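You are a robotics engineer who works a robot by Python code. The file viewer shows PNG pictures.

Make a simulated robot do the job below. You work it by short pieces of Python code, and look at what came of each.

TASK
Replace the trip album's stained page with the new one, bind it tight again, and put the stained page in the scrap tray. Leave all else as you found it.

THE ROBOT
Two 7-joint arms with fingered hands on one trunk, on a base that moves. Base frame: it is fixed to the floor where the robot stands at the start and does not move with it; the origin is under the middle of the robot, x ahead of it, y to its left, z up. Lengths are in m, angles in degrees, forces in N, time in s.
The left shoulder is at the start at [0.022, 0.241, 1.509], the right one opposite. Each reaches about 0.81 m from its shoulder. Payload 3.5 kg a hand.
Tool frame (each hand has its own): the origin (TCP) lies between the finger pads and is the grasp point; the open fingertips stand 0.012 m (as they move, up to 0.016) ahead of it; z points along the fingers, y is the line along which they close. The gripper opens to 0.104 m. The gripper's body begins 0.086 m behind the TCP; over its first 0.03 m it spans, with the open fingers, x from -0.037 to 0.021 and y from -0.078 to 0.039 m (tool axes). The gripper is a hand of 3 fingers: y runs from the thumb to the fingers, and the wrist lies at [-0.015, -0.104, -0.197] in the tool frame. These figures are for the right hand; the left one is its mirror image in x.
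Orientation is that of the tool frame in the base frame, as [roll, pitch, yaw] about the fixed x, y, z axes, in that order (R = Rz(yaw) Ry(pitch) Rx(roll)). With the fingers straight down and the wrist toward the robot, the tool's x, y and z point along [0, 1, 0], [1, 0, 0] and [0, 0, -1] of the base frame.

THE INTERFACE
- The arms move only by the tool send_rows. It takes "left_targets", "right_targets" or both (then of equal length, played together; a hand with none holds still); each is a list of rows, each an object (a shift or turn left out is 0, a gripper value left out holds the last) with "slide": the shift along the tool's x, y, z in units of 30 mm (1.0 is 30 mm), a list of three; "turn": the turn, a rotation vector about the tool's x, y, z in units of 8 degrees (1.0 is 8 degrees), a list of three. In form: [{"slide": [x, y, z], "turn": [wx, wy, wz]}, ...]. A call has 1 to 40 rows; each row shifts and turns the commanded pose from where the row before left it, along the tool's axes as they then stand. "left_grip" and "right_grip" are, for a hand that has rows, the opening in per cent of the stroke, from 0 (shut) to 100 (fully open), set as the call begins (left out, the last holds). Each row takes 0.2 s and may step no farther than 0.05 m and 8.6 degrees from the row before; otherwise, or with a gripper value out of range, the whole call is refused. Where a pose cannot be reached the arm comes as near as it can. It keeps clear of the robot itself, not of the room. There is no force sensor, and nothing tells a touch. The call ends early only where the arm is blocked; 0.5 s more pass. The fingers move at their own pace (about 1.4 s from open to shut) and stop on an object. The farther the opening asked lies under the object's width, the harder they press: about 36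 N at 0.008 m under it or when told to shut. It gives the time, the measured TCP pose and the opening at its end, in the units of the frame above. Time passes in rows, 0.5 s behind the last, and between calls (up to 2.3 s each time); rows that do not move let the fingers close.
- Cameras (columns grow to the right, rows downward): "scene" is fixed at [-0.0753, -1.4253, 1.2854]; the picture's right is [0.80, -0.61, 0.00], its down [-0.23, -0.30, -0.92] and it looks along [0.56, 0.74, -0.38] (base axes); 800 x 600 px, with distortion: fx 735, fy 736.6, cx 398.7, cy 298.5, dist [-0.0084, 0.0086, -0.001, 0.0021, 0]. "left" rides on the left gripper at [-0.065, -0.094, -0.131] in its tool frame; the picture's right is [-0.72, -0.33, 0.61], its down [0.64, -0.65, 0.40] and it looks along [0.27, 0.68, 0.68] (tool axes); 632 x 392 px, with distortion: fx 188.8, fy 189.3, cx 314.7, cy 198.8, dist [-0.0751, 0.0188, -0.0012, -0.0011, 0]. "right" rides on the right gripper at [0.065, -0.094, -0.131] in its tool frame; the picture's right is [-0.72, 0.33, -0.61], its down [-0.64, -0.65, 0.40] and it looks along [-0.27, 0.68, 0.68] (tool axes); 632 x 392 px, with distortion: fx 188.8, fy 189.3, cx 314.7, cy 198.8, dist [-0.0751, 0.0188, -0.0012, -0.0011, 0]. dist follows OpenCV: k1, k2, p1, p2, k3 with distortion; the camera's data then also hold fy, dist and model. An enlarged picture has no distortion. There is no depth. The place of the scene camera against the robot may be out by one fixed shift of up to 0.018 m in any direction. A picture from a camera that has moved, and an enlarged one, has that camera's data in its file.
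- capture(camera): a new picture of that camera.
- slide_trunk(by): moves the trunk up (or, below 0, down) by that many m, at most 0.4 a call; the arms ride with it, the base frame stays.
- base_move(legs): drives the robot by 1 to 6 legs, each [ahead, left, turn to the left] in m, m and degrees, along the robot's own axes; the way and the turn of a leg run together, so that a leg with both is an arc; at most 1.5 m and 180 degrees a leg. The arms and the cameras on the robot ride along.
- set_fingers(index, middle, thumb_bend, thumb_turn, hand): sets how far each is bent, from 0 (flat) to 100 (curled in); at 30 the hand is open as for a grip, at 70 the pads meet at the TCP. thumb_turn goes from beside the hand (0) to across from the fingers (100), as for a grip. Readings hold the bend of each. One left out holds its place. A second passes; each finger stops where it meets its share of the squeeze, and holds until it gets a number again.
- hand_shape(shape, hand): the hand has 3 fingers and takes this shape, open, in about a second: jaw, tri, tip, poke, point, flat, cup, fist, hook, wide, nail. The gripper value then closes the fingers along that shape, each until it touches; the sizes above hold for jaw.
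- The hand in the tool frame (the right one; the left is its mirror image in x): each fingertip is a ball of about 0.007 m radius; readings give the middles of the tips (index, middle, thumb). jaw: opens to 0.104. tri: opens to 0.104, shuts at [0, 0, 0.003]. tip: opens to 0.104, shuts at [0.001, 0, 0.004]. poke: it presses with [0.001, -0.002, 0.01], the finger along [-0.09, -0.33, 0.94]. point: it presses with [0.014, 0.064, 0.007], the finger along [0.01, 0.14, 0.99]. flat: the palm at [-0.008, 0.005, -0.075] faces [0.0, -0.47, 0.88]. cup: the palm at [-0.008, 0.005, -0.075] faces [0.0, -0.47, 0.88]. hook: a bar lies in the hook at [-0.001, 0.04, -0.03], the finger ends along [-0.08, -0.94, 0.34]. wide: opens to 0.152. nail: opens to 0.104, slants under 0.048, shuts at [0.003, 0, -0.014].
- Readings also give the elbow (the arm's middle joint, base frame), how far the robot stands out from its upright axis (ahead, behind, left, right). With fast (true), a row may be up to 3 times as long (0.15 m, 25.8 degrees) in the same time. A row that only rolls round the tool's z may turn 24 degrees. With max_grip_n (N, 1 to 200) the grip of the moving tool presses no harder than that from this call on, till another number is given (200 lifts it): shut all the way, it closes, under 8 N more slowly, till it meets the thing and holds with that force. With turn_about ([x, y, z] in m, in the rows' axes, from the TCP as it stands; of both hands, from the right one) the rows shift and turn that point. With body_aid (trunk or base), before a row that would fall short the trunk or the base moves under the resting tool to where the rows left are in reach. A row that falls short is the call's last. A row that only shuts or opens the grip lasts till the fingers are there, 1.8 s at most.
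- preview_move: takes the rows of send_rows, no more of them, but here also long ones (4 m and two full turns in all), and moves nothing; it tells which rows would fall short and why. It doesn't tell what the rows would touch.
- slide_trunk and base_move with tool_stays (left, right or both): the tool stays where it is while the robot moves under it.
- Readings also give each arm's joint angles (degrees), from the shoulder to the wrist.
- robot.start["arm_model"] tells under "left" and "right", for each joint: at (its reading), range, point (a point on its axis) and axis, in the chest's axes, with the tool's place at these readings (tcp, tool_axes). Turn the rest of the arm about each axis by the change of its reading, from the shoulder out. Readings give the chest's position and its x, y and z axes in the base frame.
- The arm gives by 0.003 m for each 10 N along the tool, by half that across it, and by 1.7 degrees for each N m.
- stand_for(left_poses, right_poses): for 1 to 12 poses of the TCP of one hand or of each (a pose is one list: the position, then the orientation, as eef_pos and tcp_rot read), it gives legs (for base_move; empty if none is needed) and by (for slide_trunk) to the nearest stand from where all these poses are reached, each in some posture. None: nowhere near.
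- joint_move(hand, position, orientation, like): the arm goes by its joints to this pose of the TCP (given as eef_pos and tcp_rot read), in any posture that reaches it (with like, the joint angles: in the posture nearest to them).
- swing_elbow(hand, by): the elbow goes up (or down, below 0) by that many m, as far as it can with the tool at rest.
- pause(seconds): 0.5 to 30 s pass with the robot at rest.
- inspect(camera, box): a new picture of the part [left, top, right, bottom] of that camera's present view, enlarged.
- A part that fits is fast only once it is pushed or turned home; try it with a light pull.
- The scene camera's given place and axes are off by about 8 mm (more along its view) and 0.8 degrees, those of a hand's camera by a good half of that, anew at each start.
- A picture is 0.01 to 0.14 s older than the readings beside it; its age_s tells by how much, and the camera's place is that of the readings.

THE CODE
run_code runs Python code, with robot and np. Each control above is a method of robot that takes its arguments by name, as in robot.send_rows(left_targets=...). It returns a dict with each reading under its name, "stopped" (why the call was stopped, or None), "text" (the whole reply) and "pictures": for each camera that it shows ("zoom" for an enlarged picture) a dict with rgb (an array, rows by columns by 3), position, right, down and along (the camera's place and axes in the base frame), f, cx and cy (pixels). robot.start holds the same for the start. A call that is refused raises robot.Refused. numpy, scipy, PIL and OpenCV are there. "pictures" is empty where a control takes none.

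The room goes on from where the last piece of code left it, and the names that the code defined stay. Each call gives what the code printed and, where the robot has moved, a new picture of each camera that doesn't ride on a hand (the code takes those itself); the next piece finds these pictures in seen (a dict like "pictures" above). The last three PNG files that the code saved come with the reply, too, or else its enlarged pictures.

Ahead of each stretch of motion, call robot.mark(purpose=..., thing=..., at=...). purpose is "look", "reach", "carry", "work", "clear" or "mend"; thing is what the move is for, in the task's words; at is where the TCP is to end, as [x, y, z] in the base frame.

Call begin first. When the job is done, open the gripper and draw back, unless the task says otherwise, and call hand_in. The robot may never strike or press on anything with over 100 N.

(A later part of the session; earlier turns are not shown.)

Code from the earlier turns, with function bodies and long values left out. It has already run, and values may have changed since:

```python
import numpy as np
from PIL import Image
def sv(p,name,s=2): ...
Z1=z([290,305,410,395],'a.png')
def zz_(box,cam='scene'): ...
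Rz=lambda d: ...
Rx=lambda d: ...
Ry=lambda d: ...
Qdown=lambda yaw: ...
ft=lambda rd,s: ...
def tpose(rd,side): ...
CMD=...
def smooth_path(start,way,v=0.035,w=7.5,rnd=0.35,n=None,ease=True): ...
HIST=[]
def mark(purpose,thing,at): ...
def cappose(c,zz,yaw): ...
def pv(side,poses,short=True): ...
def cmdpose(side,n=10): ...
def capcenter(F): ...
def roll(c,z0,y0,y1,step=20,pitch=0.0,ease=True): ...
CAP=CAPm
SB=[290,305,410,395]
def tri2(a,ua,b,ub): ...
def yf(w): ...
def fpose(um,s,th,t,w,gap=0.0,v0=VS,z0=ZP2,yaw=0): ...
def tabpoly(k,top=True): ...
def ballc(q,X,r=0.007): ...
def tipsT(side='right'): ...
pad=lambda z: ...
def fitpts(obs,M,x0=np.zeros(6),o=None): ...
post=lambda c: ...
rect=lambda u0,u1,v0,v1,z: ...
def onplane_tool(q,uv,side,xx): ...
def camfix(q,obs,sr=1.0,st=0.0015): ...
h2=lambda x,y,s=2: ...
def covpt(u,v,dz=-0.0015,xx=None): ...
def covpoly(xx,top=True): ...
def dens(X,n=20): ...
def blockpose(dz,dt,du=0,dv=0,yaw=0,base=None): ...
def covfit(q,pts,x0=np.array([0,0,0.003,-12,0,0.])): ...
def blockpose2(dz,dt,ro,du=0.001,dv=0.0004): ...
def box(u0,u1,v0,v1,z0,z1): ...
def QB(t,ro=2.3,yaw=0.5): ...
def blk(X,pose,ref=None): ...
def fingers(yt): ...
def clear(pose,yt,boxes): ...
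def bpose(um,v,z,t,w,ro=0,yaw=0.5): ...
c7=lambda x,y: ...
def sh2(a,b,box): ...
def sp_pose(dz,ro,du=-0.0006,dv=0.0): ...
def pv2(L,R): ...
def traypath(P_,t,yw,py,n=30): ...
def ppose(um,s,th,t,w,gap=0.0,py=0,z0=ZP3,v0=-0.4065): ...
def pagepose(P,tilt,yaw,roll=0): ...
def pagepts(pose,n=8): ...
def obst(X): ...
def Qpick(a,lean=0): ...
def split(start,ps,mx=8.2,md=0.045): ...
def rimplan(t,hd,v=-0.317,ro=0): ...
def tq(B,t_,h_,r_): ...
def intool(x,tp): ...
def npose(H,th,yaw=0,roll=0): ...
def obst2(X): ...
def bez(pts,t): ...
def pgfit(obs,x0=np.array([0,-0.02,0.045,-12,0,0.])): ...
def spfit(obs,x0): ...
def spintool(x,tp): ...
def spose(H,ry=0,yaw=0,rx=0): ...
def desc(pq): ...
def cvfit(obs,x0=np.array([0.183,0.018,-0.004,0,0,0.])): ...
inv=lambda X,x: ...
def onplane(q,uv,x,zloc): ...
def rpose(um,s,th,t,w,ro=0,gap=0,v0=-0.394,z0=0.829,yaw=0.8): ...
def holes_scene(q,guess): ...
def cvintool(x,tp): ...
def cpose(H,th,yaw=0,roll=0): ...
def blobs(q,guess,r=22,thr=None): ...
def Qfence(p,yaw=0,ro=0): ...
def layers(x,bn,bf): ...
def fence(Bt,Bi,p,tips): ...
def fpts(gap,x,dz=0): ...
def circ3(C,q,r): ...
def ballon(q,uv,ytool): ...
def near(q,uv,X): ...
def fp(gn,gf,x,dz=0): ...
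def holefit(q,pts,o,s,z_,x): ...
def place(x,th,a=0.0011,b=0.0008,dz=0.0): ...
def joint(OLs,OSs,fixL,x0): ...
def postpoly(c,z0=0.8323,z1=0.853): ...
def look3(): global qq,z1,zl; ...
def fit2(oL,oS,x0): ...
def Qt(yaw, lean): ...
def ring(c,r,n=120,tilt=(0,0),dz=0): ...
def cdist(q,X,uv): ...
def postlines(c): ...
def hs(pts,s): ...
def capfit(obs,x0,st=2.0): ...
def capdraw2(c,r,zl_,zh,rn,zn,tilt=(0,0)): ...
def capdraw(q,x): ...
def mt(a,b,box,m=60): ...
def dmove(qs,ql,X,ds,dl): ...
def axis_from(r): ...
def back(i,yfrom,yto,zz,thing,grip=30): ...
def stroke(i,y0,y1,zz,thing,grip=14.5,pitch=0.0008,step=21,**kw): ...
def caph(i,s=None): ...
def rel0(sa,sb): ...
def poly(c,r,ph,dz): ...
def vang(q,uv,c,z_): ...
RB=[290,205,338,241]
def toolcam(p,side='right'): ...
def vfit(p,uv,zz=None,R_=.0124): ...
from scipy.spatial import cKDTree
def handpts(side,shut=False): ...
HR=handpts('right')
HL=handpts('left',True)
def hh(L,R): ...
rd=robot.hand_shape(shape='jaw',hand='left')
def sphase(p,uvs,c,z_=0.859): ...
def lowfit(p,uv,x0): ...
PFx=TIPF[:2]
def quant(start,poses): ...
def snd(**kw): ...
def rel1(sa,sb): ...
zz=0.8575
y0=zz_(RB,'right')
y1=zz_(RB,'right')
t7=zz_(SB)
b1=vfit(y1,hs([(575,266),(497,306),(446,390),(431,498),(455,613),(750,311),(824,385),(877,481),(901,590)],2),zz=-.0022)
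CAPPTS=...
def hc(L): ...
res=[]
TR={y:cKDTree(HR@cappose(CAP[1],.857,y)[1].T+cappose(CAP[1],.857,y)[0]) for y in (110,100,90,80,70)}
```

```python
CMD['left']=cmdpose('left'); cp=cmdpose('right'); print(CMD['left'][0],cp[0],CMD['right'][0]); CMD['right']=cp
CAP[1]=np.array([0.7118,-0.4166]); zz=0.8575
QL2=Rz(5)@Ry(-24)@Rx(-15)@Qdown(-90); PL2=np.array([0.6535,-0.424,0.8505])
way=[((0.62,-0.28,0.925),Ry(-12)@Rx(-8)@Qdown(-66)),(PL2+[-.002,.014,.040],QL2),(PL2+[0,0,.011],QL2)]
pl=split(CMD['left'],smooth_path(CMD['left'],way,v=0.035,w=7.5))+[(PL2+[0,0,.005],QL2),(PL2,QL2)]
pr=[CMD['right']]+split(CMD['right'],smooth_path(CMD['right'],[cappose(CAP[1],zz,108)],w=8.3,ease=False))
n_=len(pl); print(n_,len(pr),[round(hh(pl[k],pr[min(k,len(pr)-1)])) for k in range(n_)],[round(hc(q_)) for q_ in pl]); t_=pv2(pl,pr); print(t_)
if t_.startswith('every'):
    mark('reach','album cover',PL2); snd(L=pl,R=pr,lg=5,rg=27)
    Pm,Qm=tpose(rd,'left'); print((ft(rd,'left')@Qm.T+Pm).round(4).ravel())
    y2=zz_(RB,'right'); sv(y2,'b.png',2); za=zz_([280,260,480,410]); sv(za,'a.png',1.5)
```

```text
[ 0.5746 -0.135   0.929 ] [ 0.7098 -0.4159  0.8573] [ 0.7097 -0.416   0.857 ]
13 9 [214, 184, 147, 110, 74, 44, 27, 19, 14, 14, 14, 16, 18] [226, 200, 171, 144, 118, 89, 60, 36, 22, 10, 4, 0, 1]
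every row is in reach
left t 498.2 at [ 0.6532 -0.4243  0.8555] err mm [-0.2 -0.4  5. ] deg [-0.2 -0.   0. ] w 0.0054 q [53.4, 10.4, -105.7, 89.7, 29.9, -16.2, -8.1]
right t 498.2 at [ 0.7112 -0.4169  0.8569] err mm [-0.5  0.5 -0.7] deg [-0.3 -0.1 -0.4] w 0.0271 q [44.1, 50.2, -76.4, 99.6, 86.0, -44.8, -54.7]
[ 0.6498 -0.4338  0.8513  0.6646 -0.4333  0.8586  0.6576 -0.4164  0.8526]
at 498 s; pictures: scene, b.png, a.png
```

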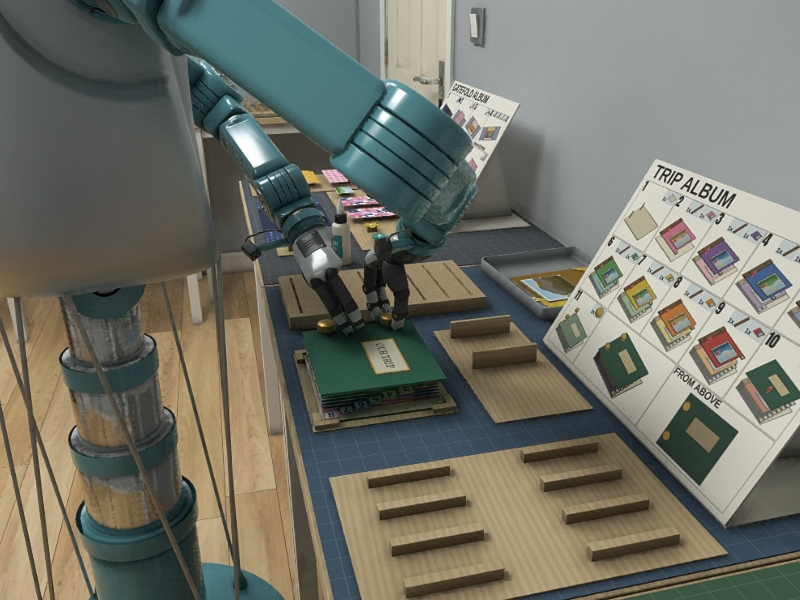

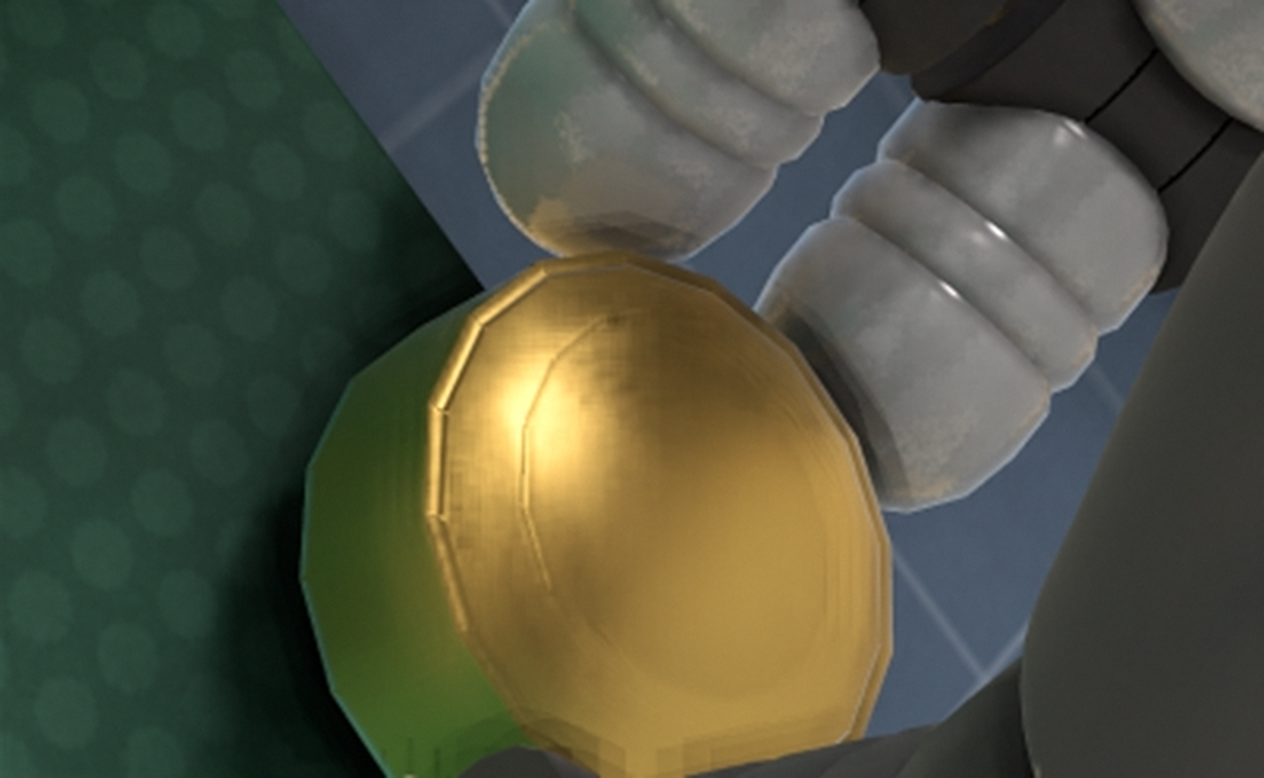

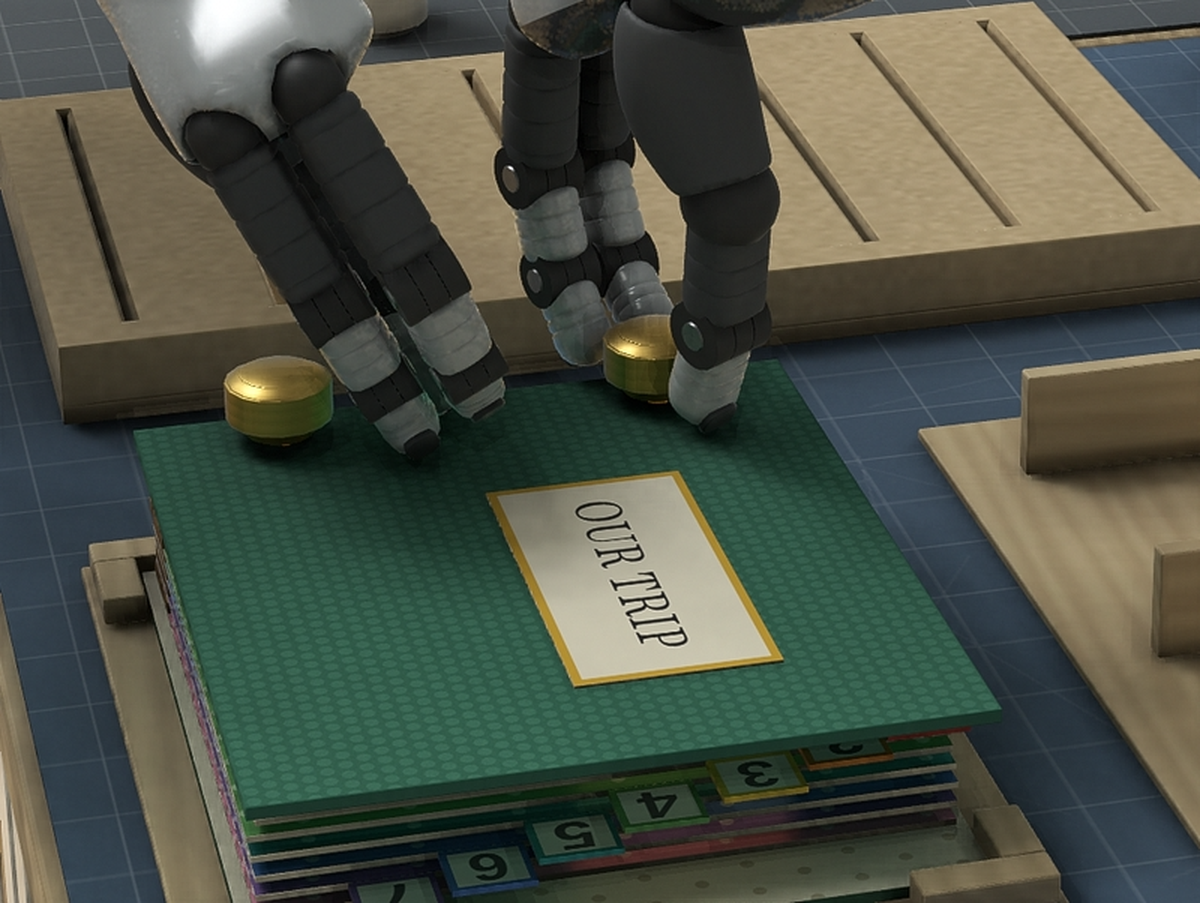

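```python
b2=vfit(y2,hs([(628,250),(540,261),(472,317),(429,406),(425,516),(460,632),(716,280),(796,346),(858,435),(891,541),(893,647)],2))
P0,Q0=CMD['right']; c_=(P0+Q0@np.array([b2[0],b2[1],0]))[:2]; print(c_); CAP[1]=c_; OFF=np.array([0.0001,0.0004,0.])
st_=cappose(CAP[1],zz,108); print((st_[0]-P0)*1e3)
mark('work','far screw cap',cappose(CAP[1],zz,88)[0])
snd(R=[st_]*3+roll(CAP[1],zz,108,88,step=7),rg=9,max_grip_n=60)
print(ft(rd,'right').ravel(),capcenter(ft(rd,'right')),tpose(rd,'left')[0])
y3=zz_(RB,'right'); sv(y3,'b.png',2)
```

```text
cap in tool mm [-1.17 -0.01 -2.94] phase 9.4 rms 0.75
[ 0.7128 -0.4171]
[ 1.3386 -0.0008 -0.1026]
right t 500.1 at [ 0.7126 -0.4166  0.8563] err mm [-0.3  0.7 -1.3] deg [ 0.   0.1 -0.1] w 0.0143 q [40.1, 53.6, -76.0, 106.7, 65.1, -35.8, -21.9]
[ 0.0062  0.0158  0.0038 -0.0108  0.0112  0.0037  0.002  -0.0166  0.0026] [0.0012 0.0006 0.009 ] [ 0.6538 -0.4251  0.857 ]
at 500 s; pictures: scene, b.png
```

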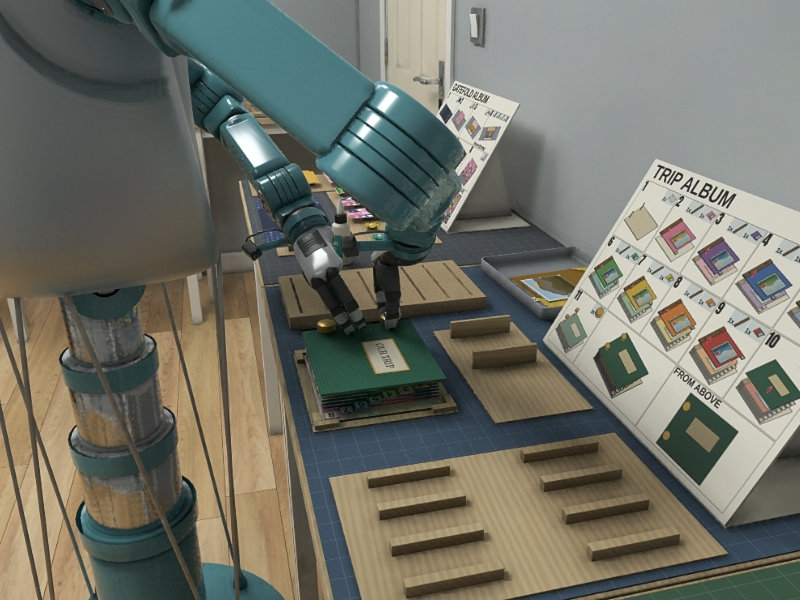

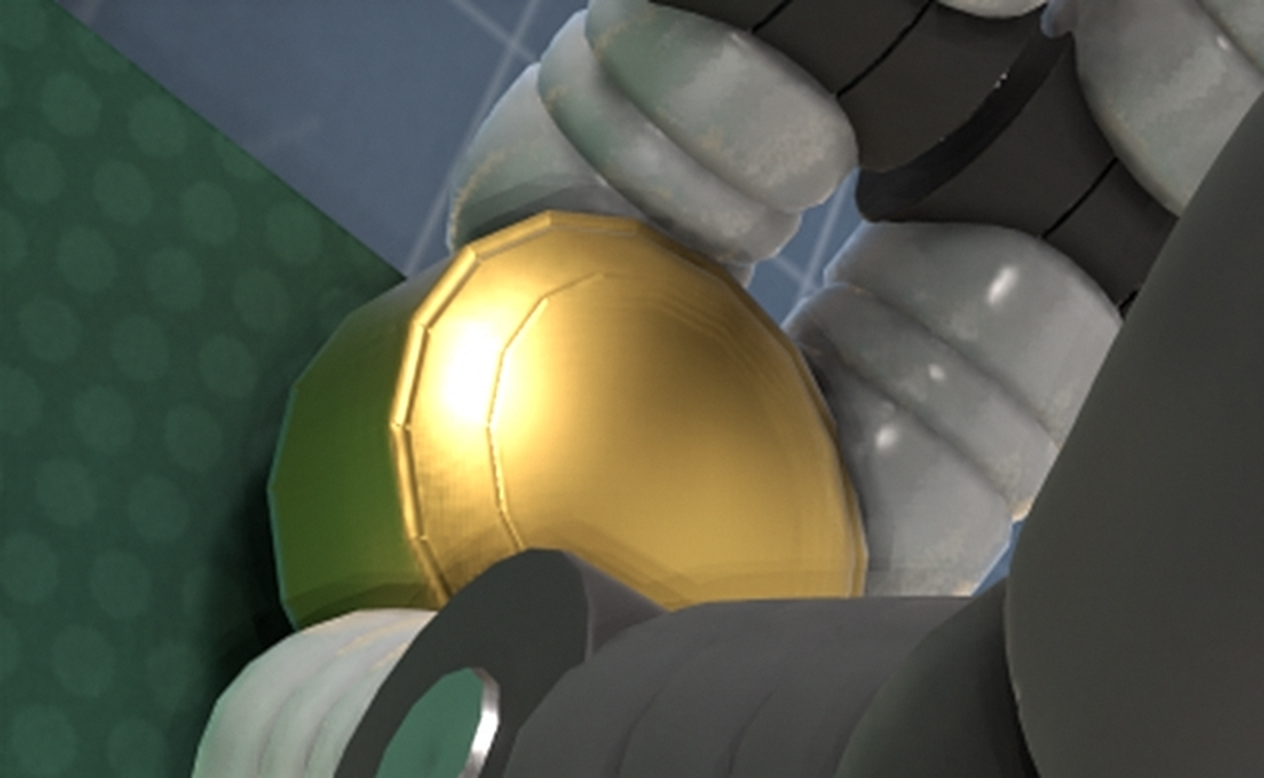

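```python
b3=vfit(y3,hs([(547,210),(466,246),(411,322),(389,426),(409,544),(639,219),(724,264),(866,561)],2),zz=-.003)
vfit(y3,hs([(293,386),(267,487),(282,602)],2),zz=.0057)
print([round(hh(tpose(rd,'left'),cappose(CAP[1],.857,y))) for y in (80,74,70,66)])
```

```text
cap in tool mm [ 1.09  0.04 -3.43] phase -3.0 rms 1.08
cap in tool mm [1.03 0.2  5.68] phase -2.4 rms 0.27
[18, 14, 11, 8]
at 500 s; pictures: none, as the robot has not moved
```

```python
ps=[]
for y_,o_ in ((84.5,-.0003),(77.5,-.0008),(74,-.001)):
    OFF=np.array([o_,0.0004,0.]); ps.append(cappose(CAP[1],zz,y_))
snd(R=ps)
print(ft(rd,'right').ravel(),capcenter(ft(rd,'right')),tpose(rd,'left')[0])
y4=zz_(RB,'right'); sv(y4,'b.png',2)
```

```text
right t 501.3 at [ 0.7116 -0.4195  0.8568] err mm [-0.2 -2.2 -0.8] deg [-0.   0.2 -0.2] w 0.015 q [32.1, 53.7, -69.5, 111.7, 44.5, -37.8, 3.6]
[ 0.0069  0.0139  0.0033 -0.0124  0.0122  0.003  -0.0025 -0.0162  0.0016] [-0.0017  0.0008  0.0087] [ 0.6566 -0.426   0.8584]
at 501 s; pictures: scene, b.png
```

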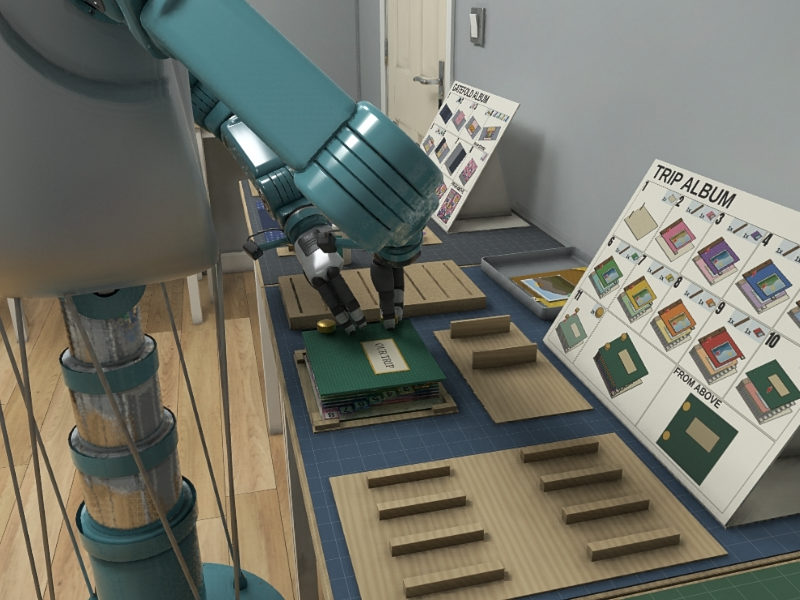

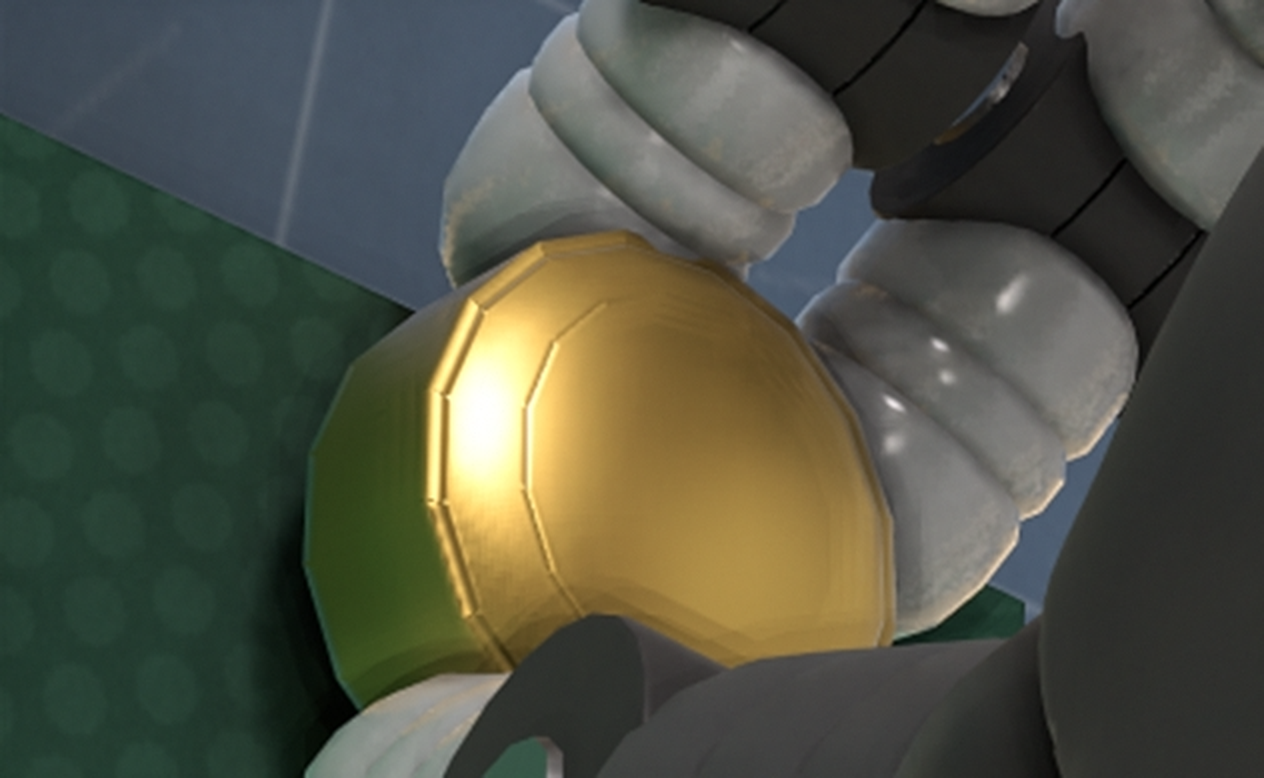

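```python
b4=vfit(y4,hs([(628,230),(537,241),(469,298),(428,390),(426,503),(463,620),(860,423),(893,524)],2),zz=-.003)
vfit(y4,hs([(352,363),(309,455),(304,565)],2),zz=.0057)
for nm,b_,k in (('y1',b1,-4),('y2',b2,-3),('y3',b3,-2),('y4',b4,-1)):
    Q_=tpose(HIST[k][1],'right')[1]; yw=np.degrees(np.arctan2(Q_[1,1],Q_[0,1])); print(nm,round(yw,1),'table phase %.1f'%(((yw+90-b_[3])+11.25)%22.5-11.25))
qZ_=Image.fromarray(Z1['rgb'][40:160,590:730]).resize((840,720),Image.LANCZOS); qZ_.save('a.png')
```

```text
cap in tool mm [-0.56  0.13 -3.62] phase 9.0 rms 1.17
cap in tool mm [-0.69  0.5   5.63] phase 8.7 rms 0.75
y1 48.1 table phase 9.3
y2 107.6 table phase 8.2
y3 87.9 table phase 0.9
y4 73.8 table phase -2.7
at 501 s; pictures: a.png
```

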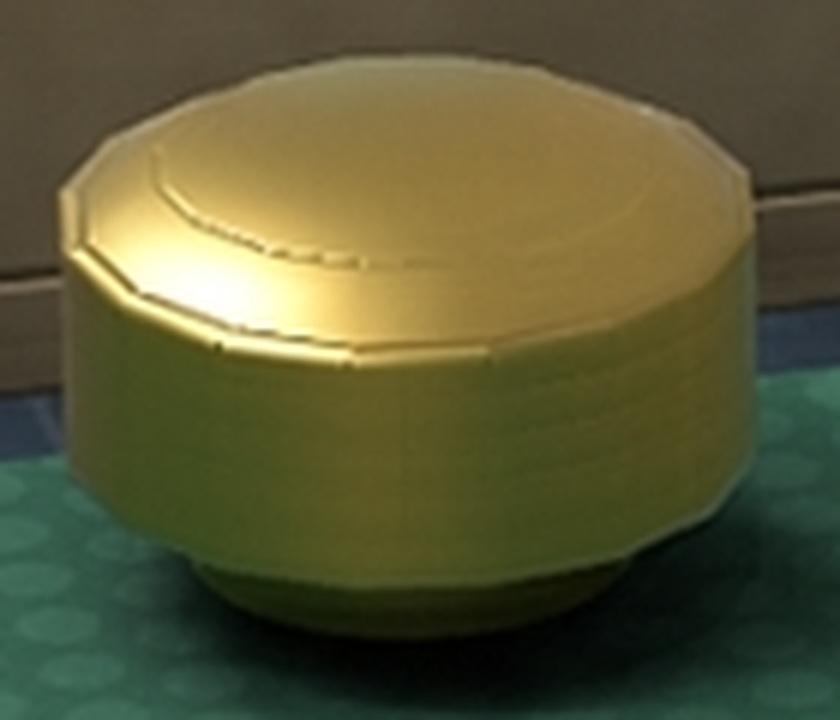

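```python
zb=zz_([280,260,480,410]); sv(zb,'a.png',1.5)
for nm,bx in (('nearcap',(150,236,222,300)),('corner',(80,278,120,320)),('label',(320,320,360,350)),('fore near',(150,520,220,590)),('fore far',(600,450,675,520)),('lfinger',(235,240,335,310))):
    print(nm,mt(za,zb,bx,12))
print(ft(rd,'left').ravel(),rd['left_bend'])
print('Z1 far',sphase(Z1,hs([(63,249),(118,305),(216,350),(351,366),(492,362),(60,190),(108,137),(750,172),(693,118),(752,238)],6)+[590,40],PFx))
```

```text
nearcap [-0.03 -0.01  0.99]
corner [-1.32  0.36  0.96]
label [-2.18  0.29  0.99]
fore near [-0.43 -0.03  0.97]
fore far [-0.66 -0.25  0.95]
lfinger [ 8.62 -4.28  0.94]
[-0.0056  0.0083  0.0045  0.0109  0.0093  0.0041  0.0001 -0.0097  0.0019] [68.0, 68.0, 67.0, 100.0]
Z1 far (np.float64(-0.4), array([ 0.7115, -0.4188]), array([ 177.2, -158.5, -134.7, -112.3,  -89.8,  153.8,  132.1,    3. ,   25.8,  -23.1]))
at 501 s; pictures: a.png
```

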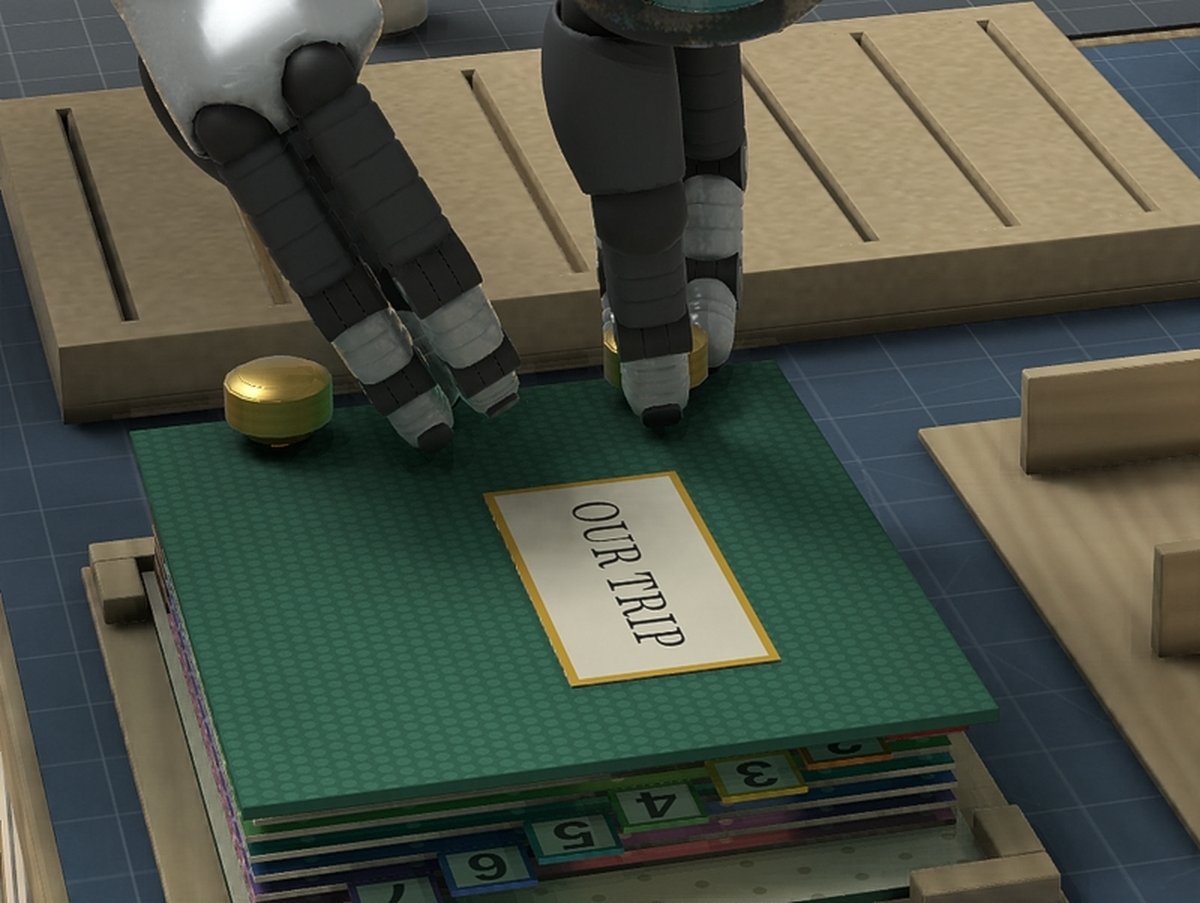

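```python
for k in (-3,-2,-1):
    r=HIST[k][1]; print(r['clock'],tpose(r,'left')[0],r['left_joint angles'],{kk:r[kk] for kk in r if 'chest' in kk or 'trunk' in kk})
print(rd['text'][-700:])
r=robot.preview_move(left_targets=[{'slide':[0,0,0]}]); print(r['text'][:600])
```

```text
498.2 [ 0.6532 -0.4243  0.8555] [53.4, 10.4, -105.7, 89.7, 29.9, -16.2, -8.1] {'trunk travel left (down, up)': [-0.413, 0.341], 'chest position': [0.1674, -0.4766, 1.3179], 'chest axes': [[0.9947, -0.0866, -0.0546], [0.0867, 0.9962, -0.0006], [0.0544, -0.0042, 0.9985]]}
500.1 [ 0.6538 -0.4251  0.857 ] [53.6, 10.3, -105.6, 89.8, 29.9, -16.3, -8.2] {'trunk travel left (down, up)': [-0.413, 0.341], 'chest position': [0.1675, -0.4769, 1.3174], 'chest axes': [[0.9947, -0.0867, -0.0548], [0.0868, 0.9962, -0.0004], [0.0546, -0.0044, 0.9985]]}
501.3 [ 0.6566 -0.426   0.8584] [53.9, 10.2, -105.8, 89.7, 30.1, -15.9, -8.2] {'trunk travel left (down, up)': [-0.413, 0.341], 'chest position': [0.1676, -0.4771, 1.3174], 'chest axes': [[0.9947, -0.0866, -0.055], [0.0867, 0.9962, -0.0002], [0.0548, -0.0046, 0.9985]]}
.2324, 1.1197]
right_eef_pos: [0.4838, -0.6695, 0.8568]
right_tcp_rot: [-179.9, -0.2, 140.2]
right_width: 0.015
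right_shape: jaw
right_bend: [64.0, 66.0, 63.0, 100.0]
right_fingertips: [[0.0069, 0.0139, 0.0033], [-0.0124, 0.0122, 0.003], [-0.0025, -0.0162, 0.0016]]
right_joint angles: [32.1, 53.7, -69.5, 111.7, 44.5, -37.8, 3.6]
right_elbow: [0.2534, -0.9512, 1.1478]
right joints allow a turn about the tool's z of: [70.0, -210.0]
trunk travel left (down, up): [-0.413, 0.341]
robot x, y, heading: [0.1493, -0.4744, -5.0]
stands out: [0.399, 0.24, 0.331, 0.539]
chest position: [0.1676, -0.4771, 1.3174]
chest axes: [[0.9947, -0.0866, -0.055], [0.0867, 0.9962, -0.0002], [0.0548, -0.0046, 0.9985]]
every row is in reach
left fingertips at the last pose, as now bent (base frame): [[0.421, -0.658, 0.847], [0.435, -0.664, 0.854], [0.433, -0.642, 0.846]]
at 501 s; pictures: scene
```

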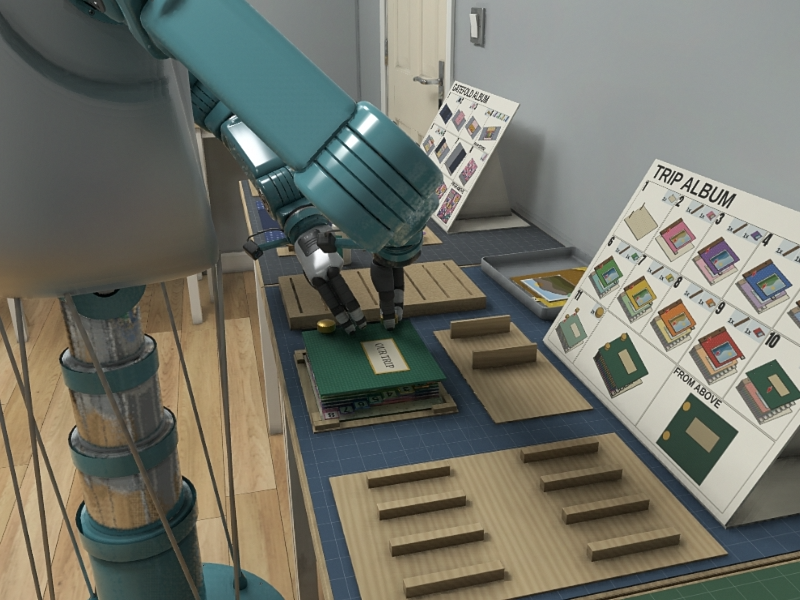

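```python
Lp=(CMD['left'][0]+[0,0,-.0006],CMD['left'][1])
snd(L=[Lp]*4,R=[CMD['right'],CMD['right'],cappose(CAP[1],zz,70.5),cappose(CAP[1],zz,67)])
print(ft(rd,'right').ravel(),capcenter(ft(rd,'right')))
y5=zz_(RB,'right'); sv(y5,'b.png',2)
zc_=zz_([280,260,480,410]); sv(zc_,'a.png',1.5)
```

```text
left t 502.6 at [ 0.6562 -0.4261  0.8587] err mm [ 2.8 -2.1  8.8] deg [-0.3 -0.5 -0.2] w 0.0043 q [53.8, 10.3, -105.8, 89.8, 30.0, -15.9, -8.3]
right t 502.6 at [ 0.712  -0.4197  0.857 ] err mm [ 0.3 -2.5 -0.6] deg [-0.   0.2 -0.5] w 0.0153 q [27.3, 52.9, -65.3, 113.8, 35.1, -40.8, 14.6]
[ 0.0069  0.0139  0.0033 -0.0108  0.0137  0.0034  0.0006 -0.0161  0.0022] [-0.0018  0.0008  0.0087]
at 503 s; pictures: scene, b.png, a.png
```

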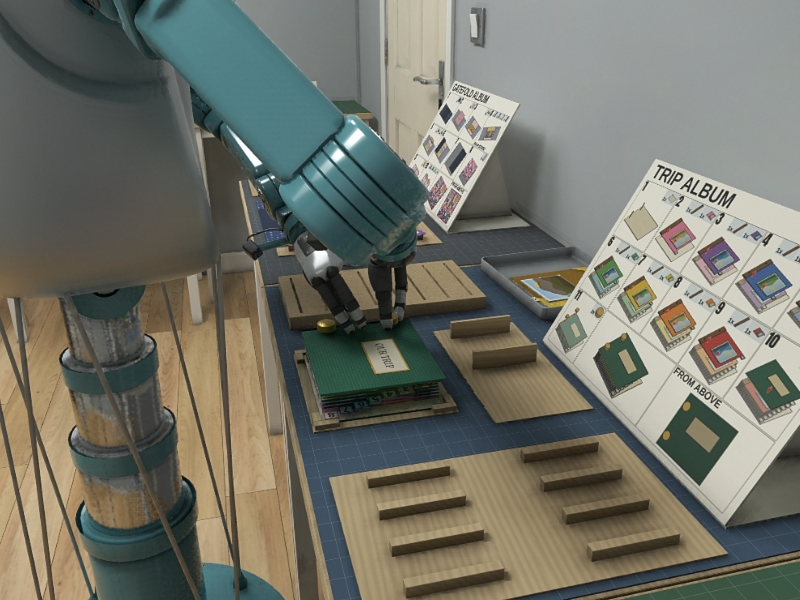

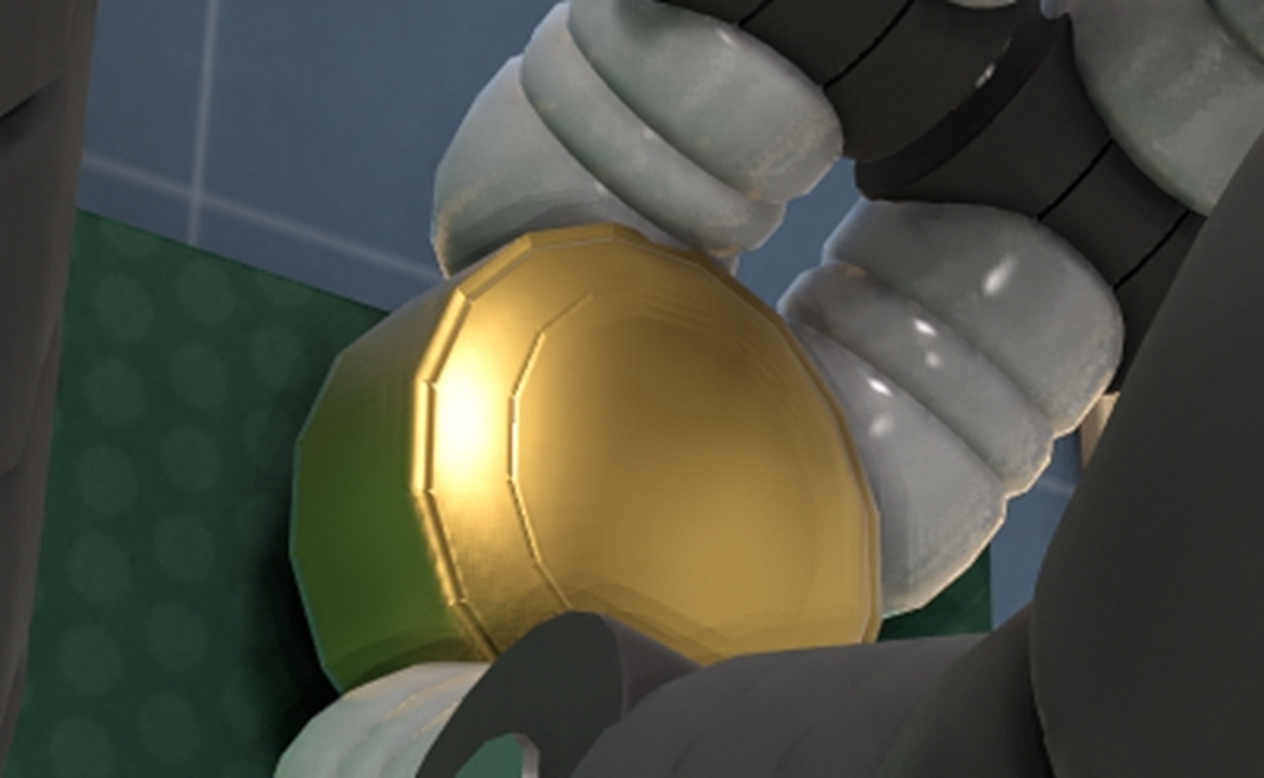

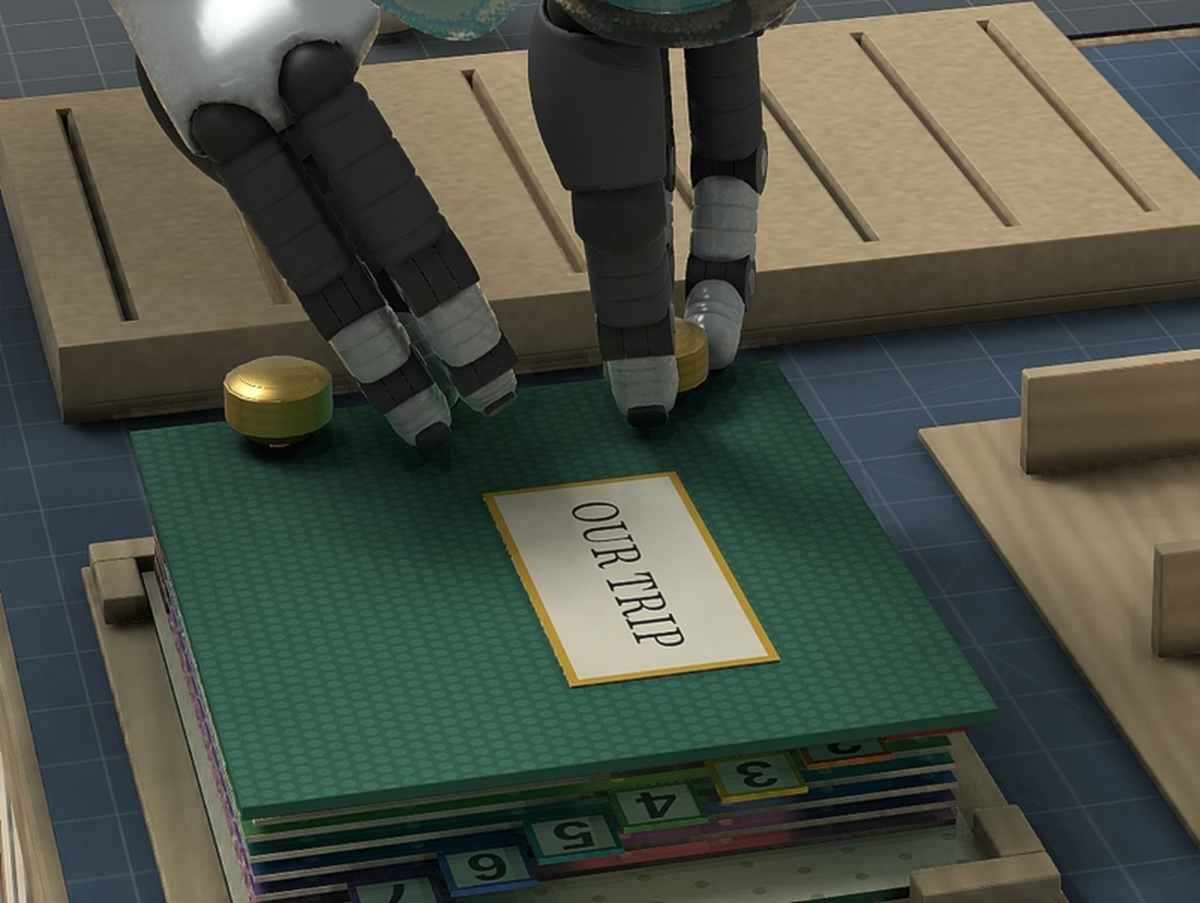

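```python
b5=vfit(y5,hs([(615,224),(525,232),(456,288),(415,380),(412,490),(448,607),(846,409),(879,513)],2),zz=-.003)
OFF=np.array([-0.0005,0.0006,0.]); CAP[1]=np.array([0.7125,-0.4177])
ps=roll(CAP[1],zz,67,110,step=16)
mark('reach','far screw cap',ps[-1][0]); snd(R=[CMD['right']]*2+ps,rg=27)
print('left',tpose(rd,'left')[0],rd['left_joint angles'])
y6=zz_(RB,'right'); sv(y6,'b.png',2)
zd=zz_([280,260,480,410]); sv(zd,'a.png',1.5); print(mt(za,zd,(235,240,335,310),12))
```

```text
cap in tool mm [ 0.04  0.39 -3.26] phase 9.0 rms 0.85
right t 505.2 at [ 0.7111 -0.4184  0.8574] err mm [-1.1 -0.1 -0.2] deg [ 0.  -0.1 -0.3] w 0.0282 q [47.6, 50.4, -80.5, 98.9, 89.5, -44.0, -57.8]
left [ 0.6554 -0.4259  0.8583] [53.8, 10.3, -105.7, 89.8, 30.0, -16.0, -8.3]
[ 5.79 -4.54  0.94]
at 505 s; pictures: scene, b.png, a.png
```

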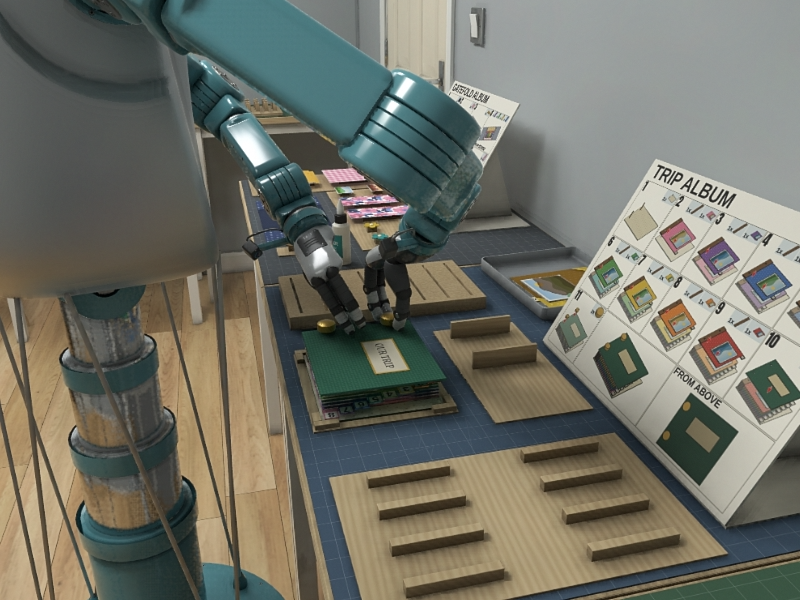

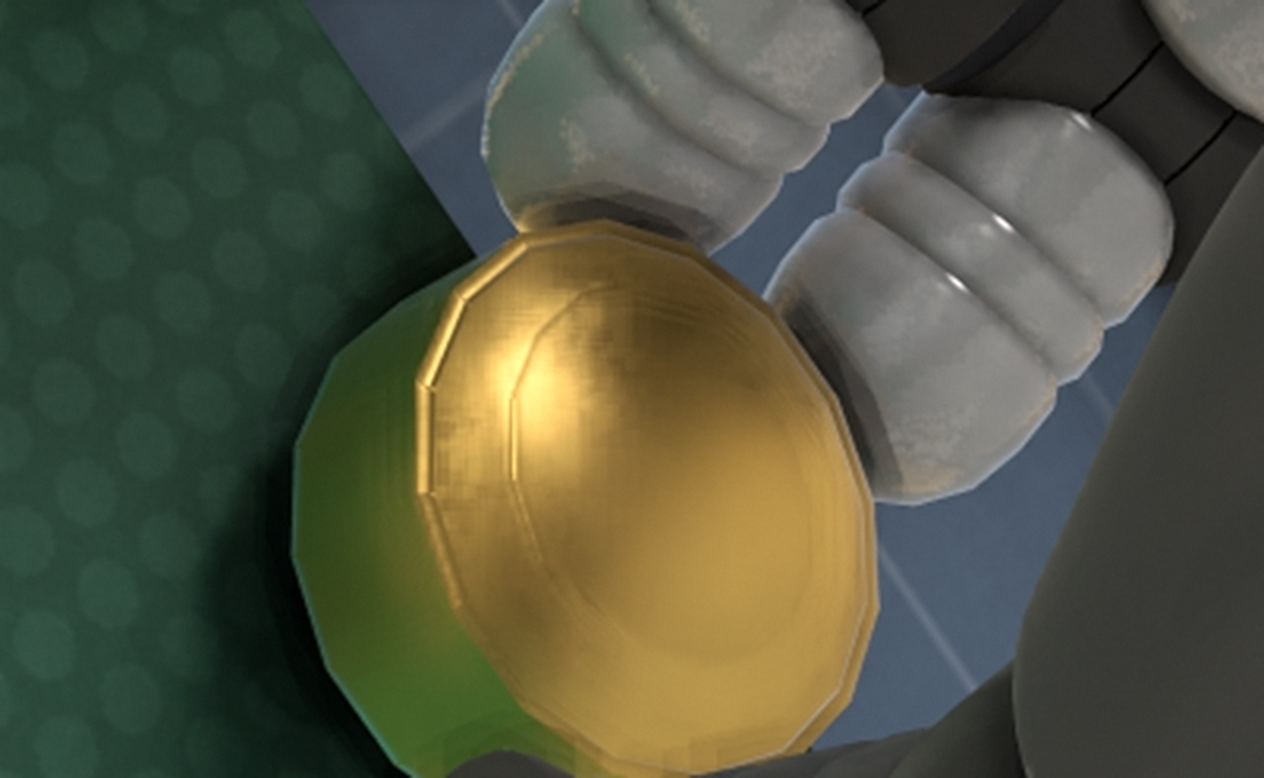

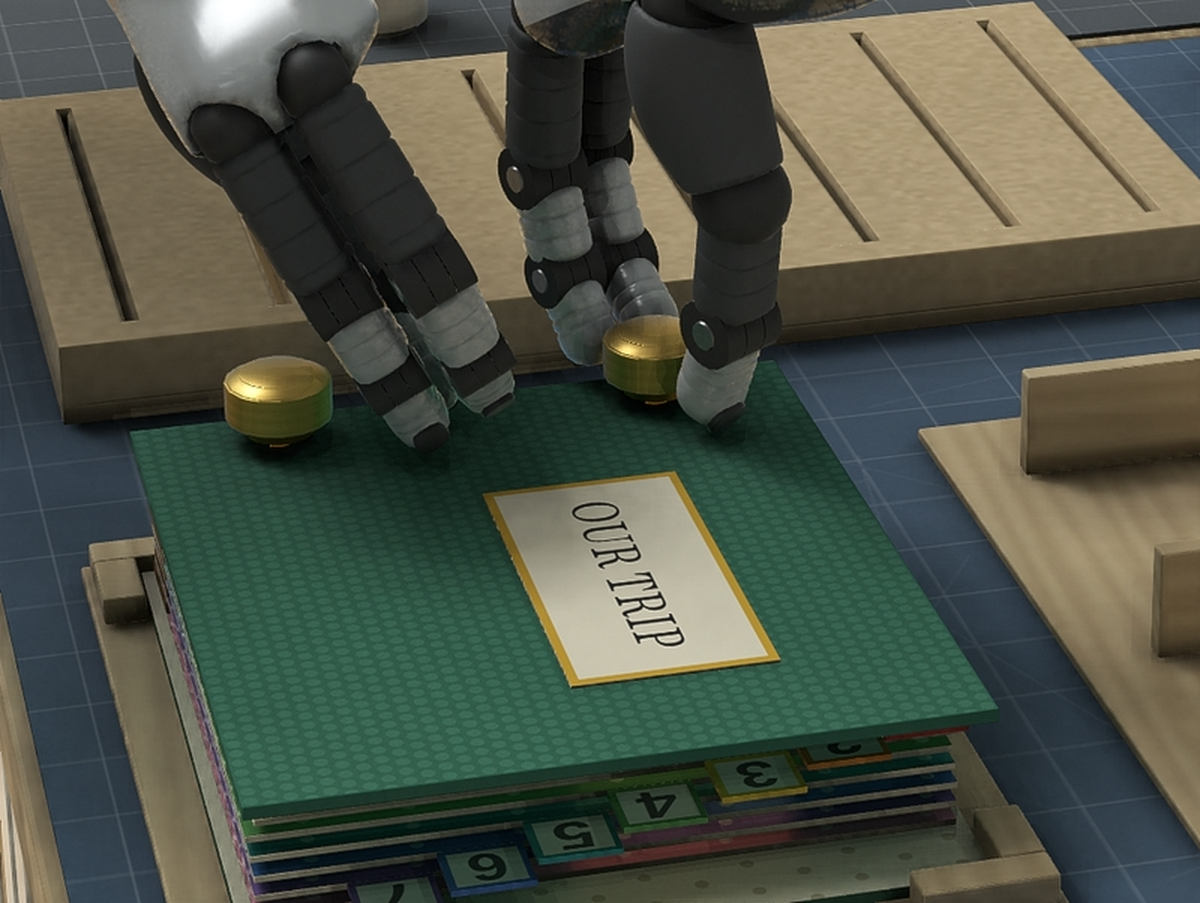

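```python
b6=vfit(y6,hs([(607,218),(520,233),(454,292),(416,382),(416,492),(451,608),(696,243),(775,309),(838,395),(874,499),(879,605),(851,700)],2))
zl=zz_([255,180,375,270],'left'); sv(zl,'b.png',2)
zs=zz_([315,305,375,350]); sv(zs,'a.png',1.5)
cr=robot.capture(camera='right')['pictures']['right']; sv(cr,'c.png',2)
```

```text
cap in tool mm [-0.3   1.37 -2.28] phase 7.3 rms 0.68
at 505 s; pictures: b.png, a.png, c.png
```

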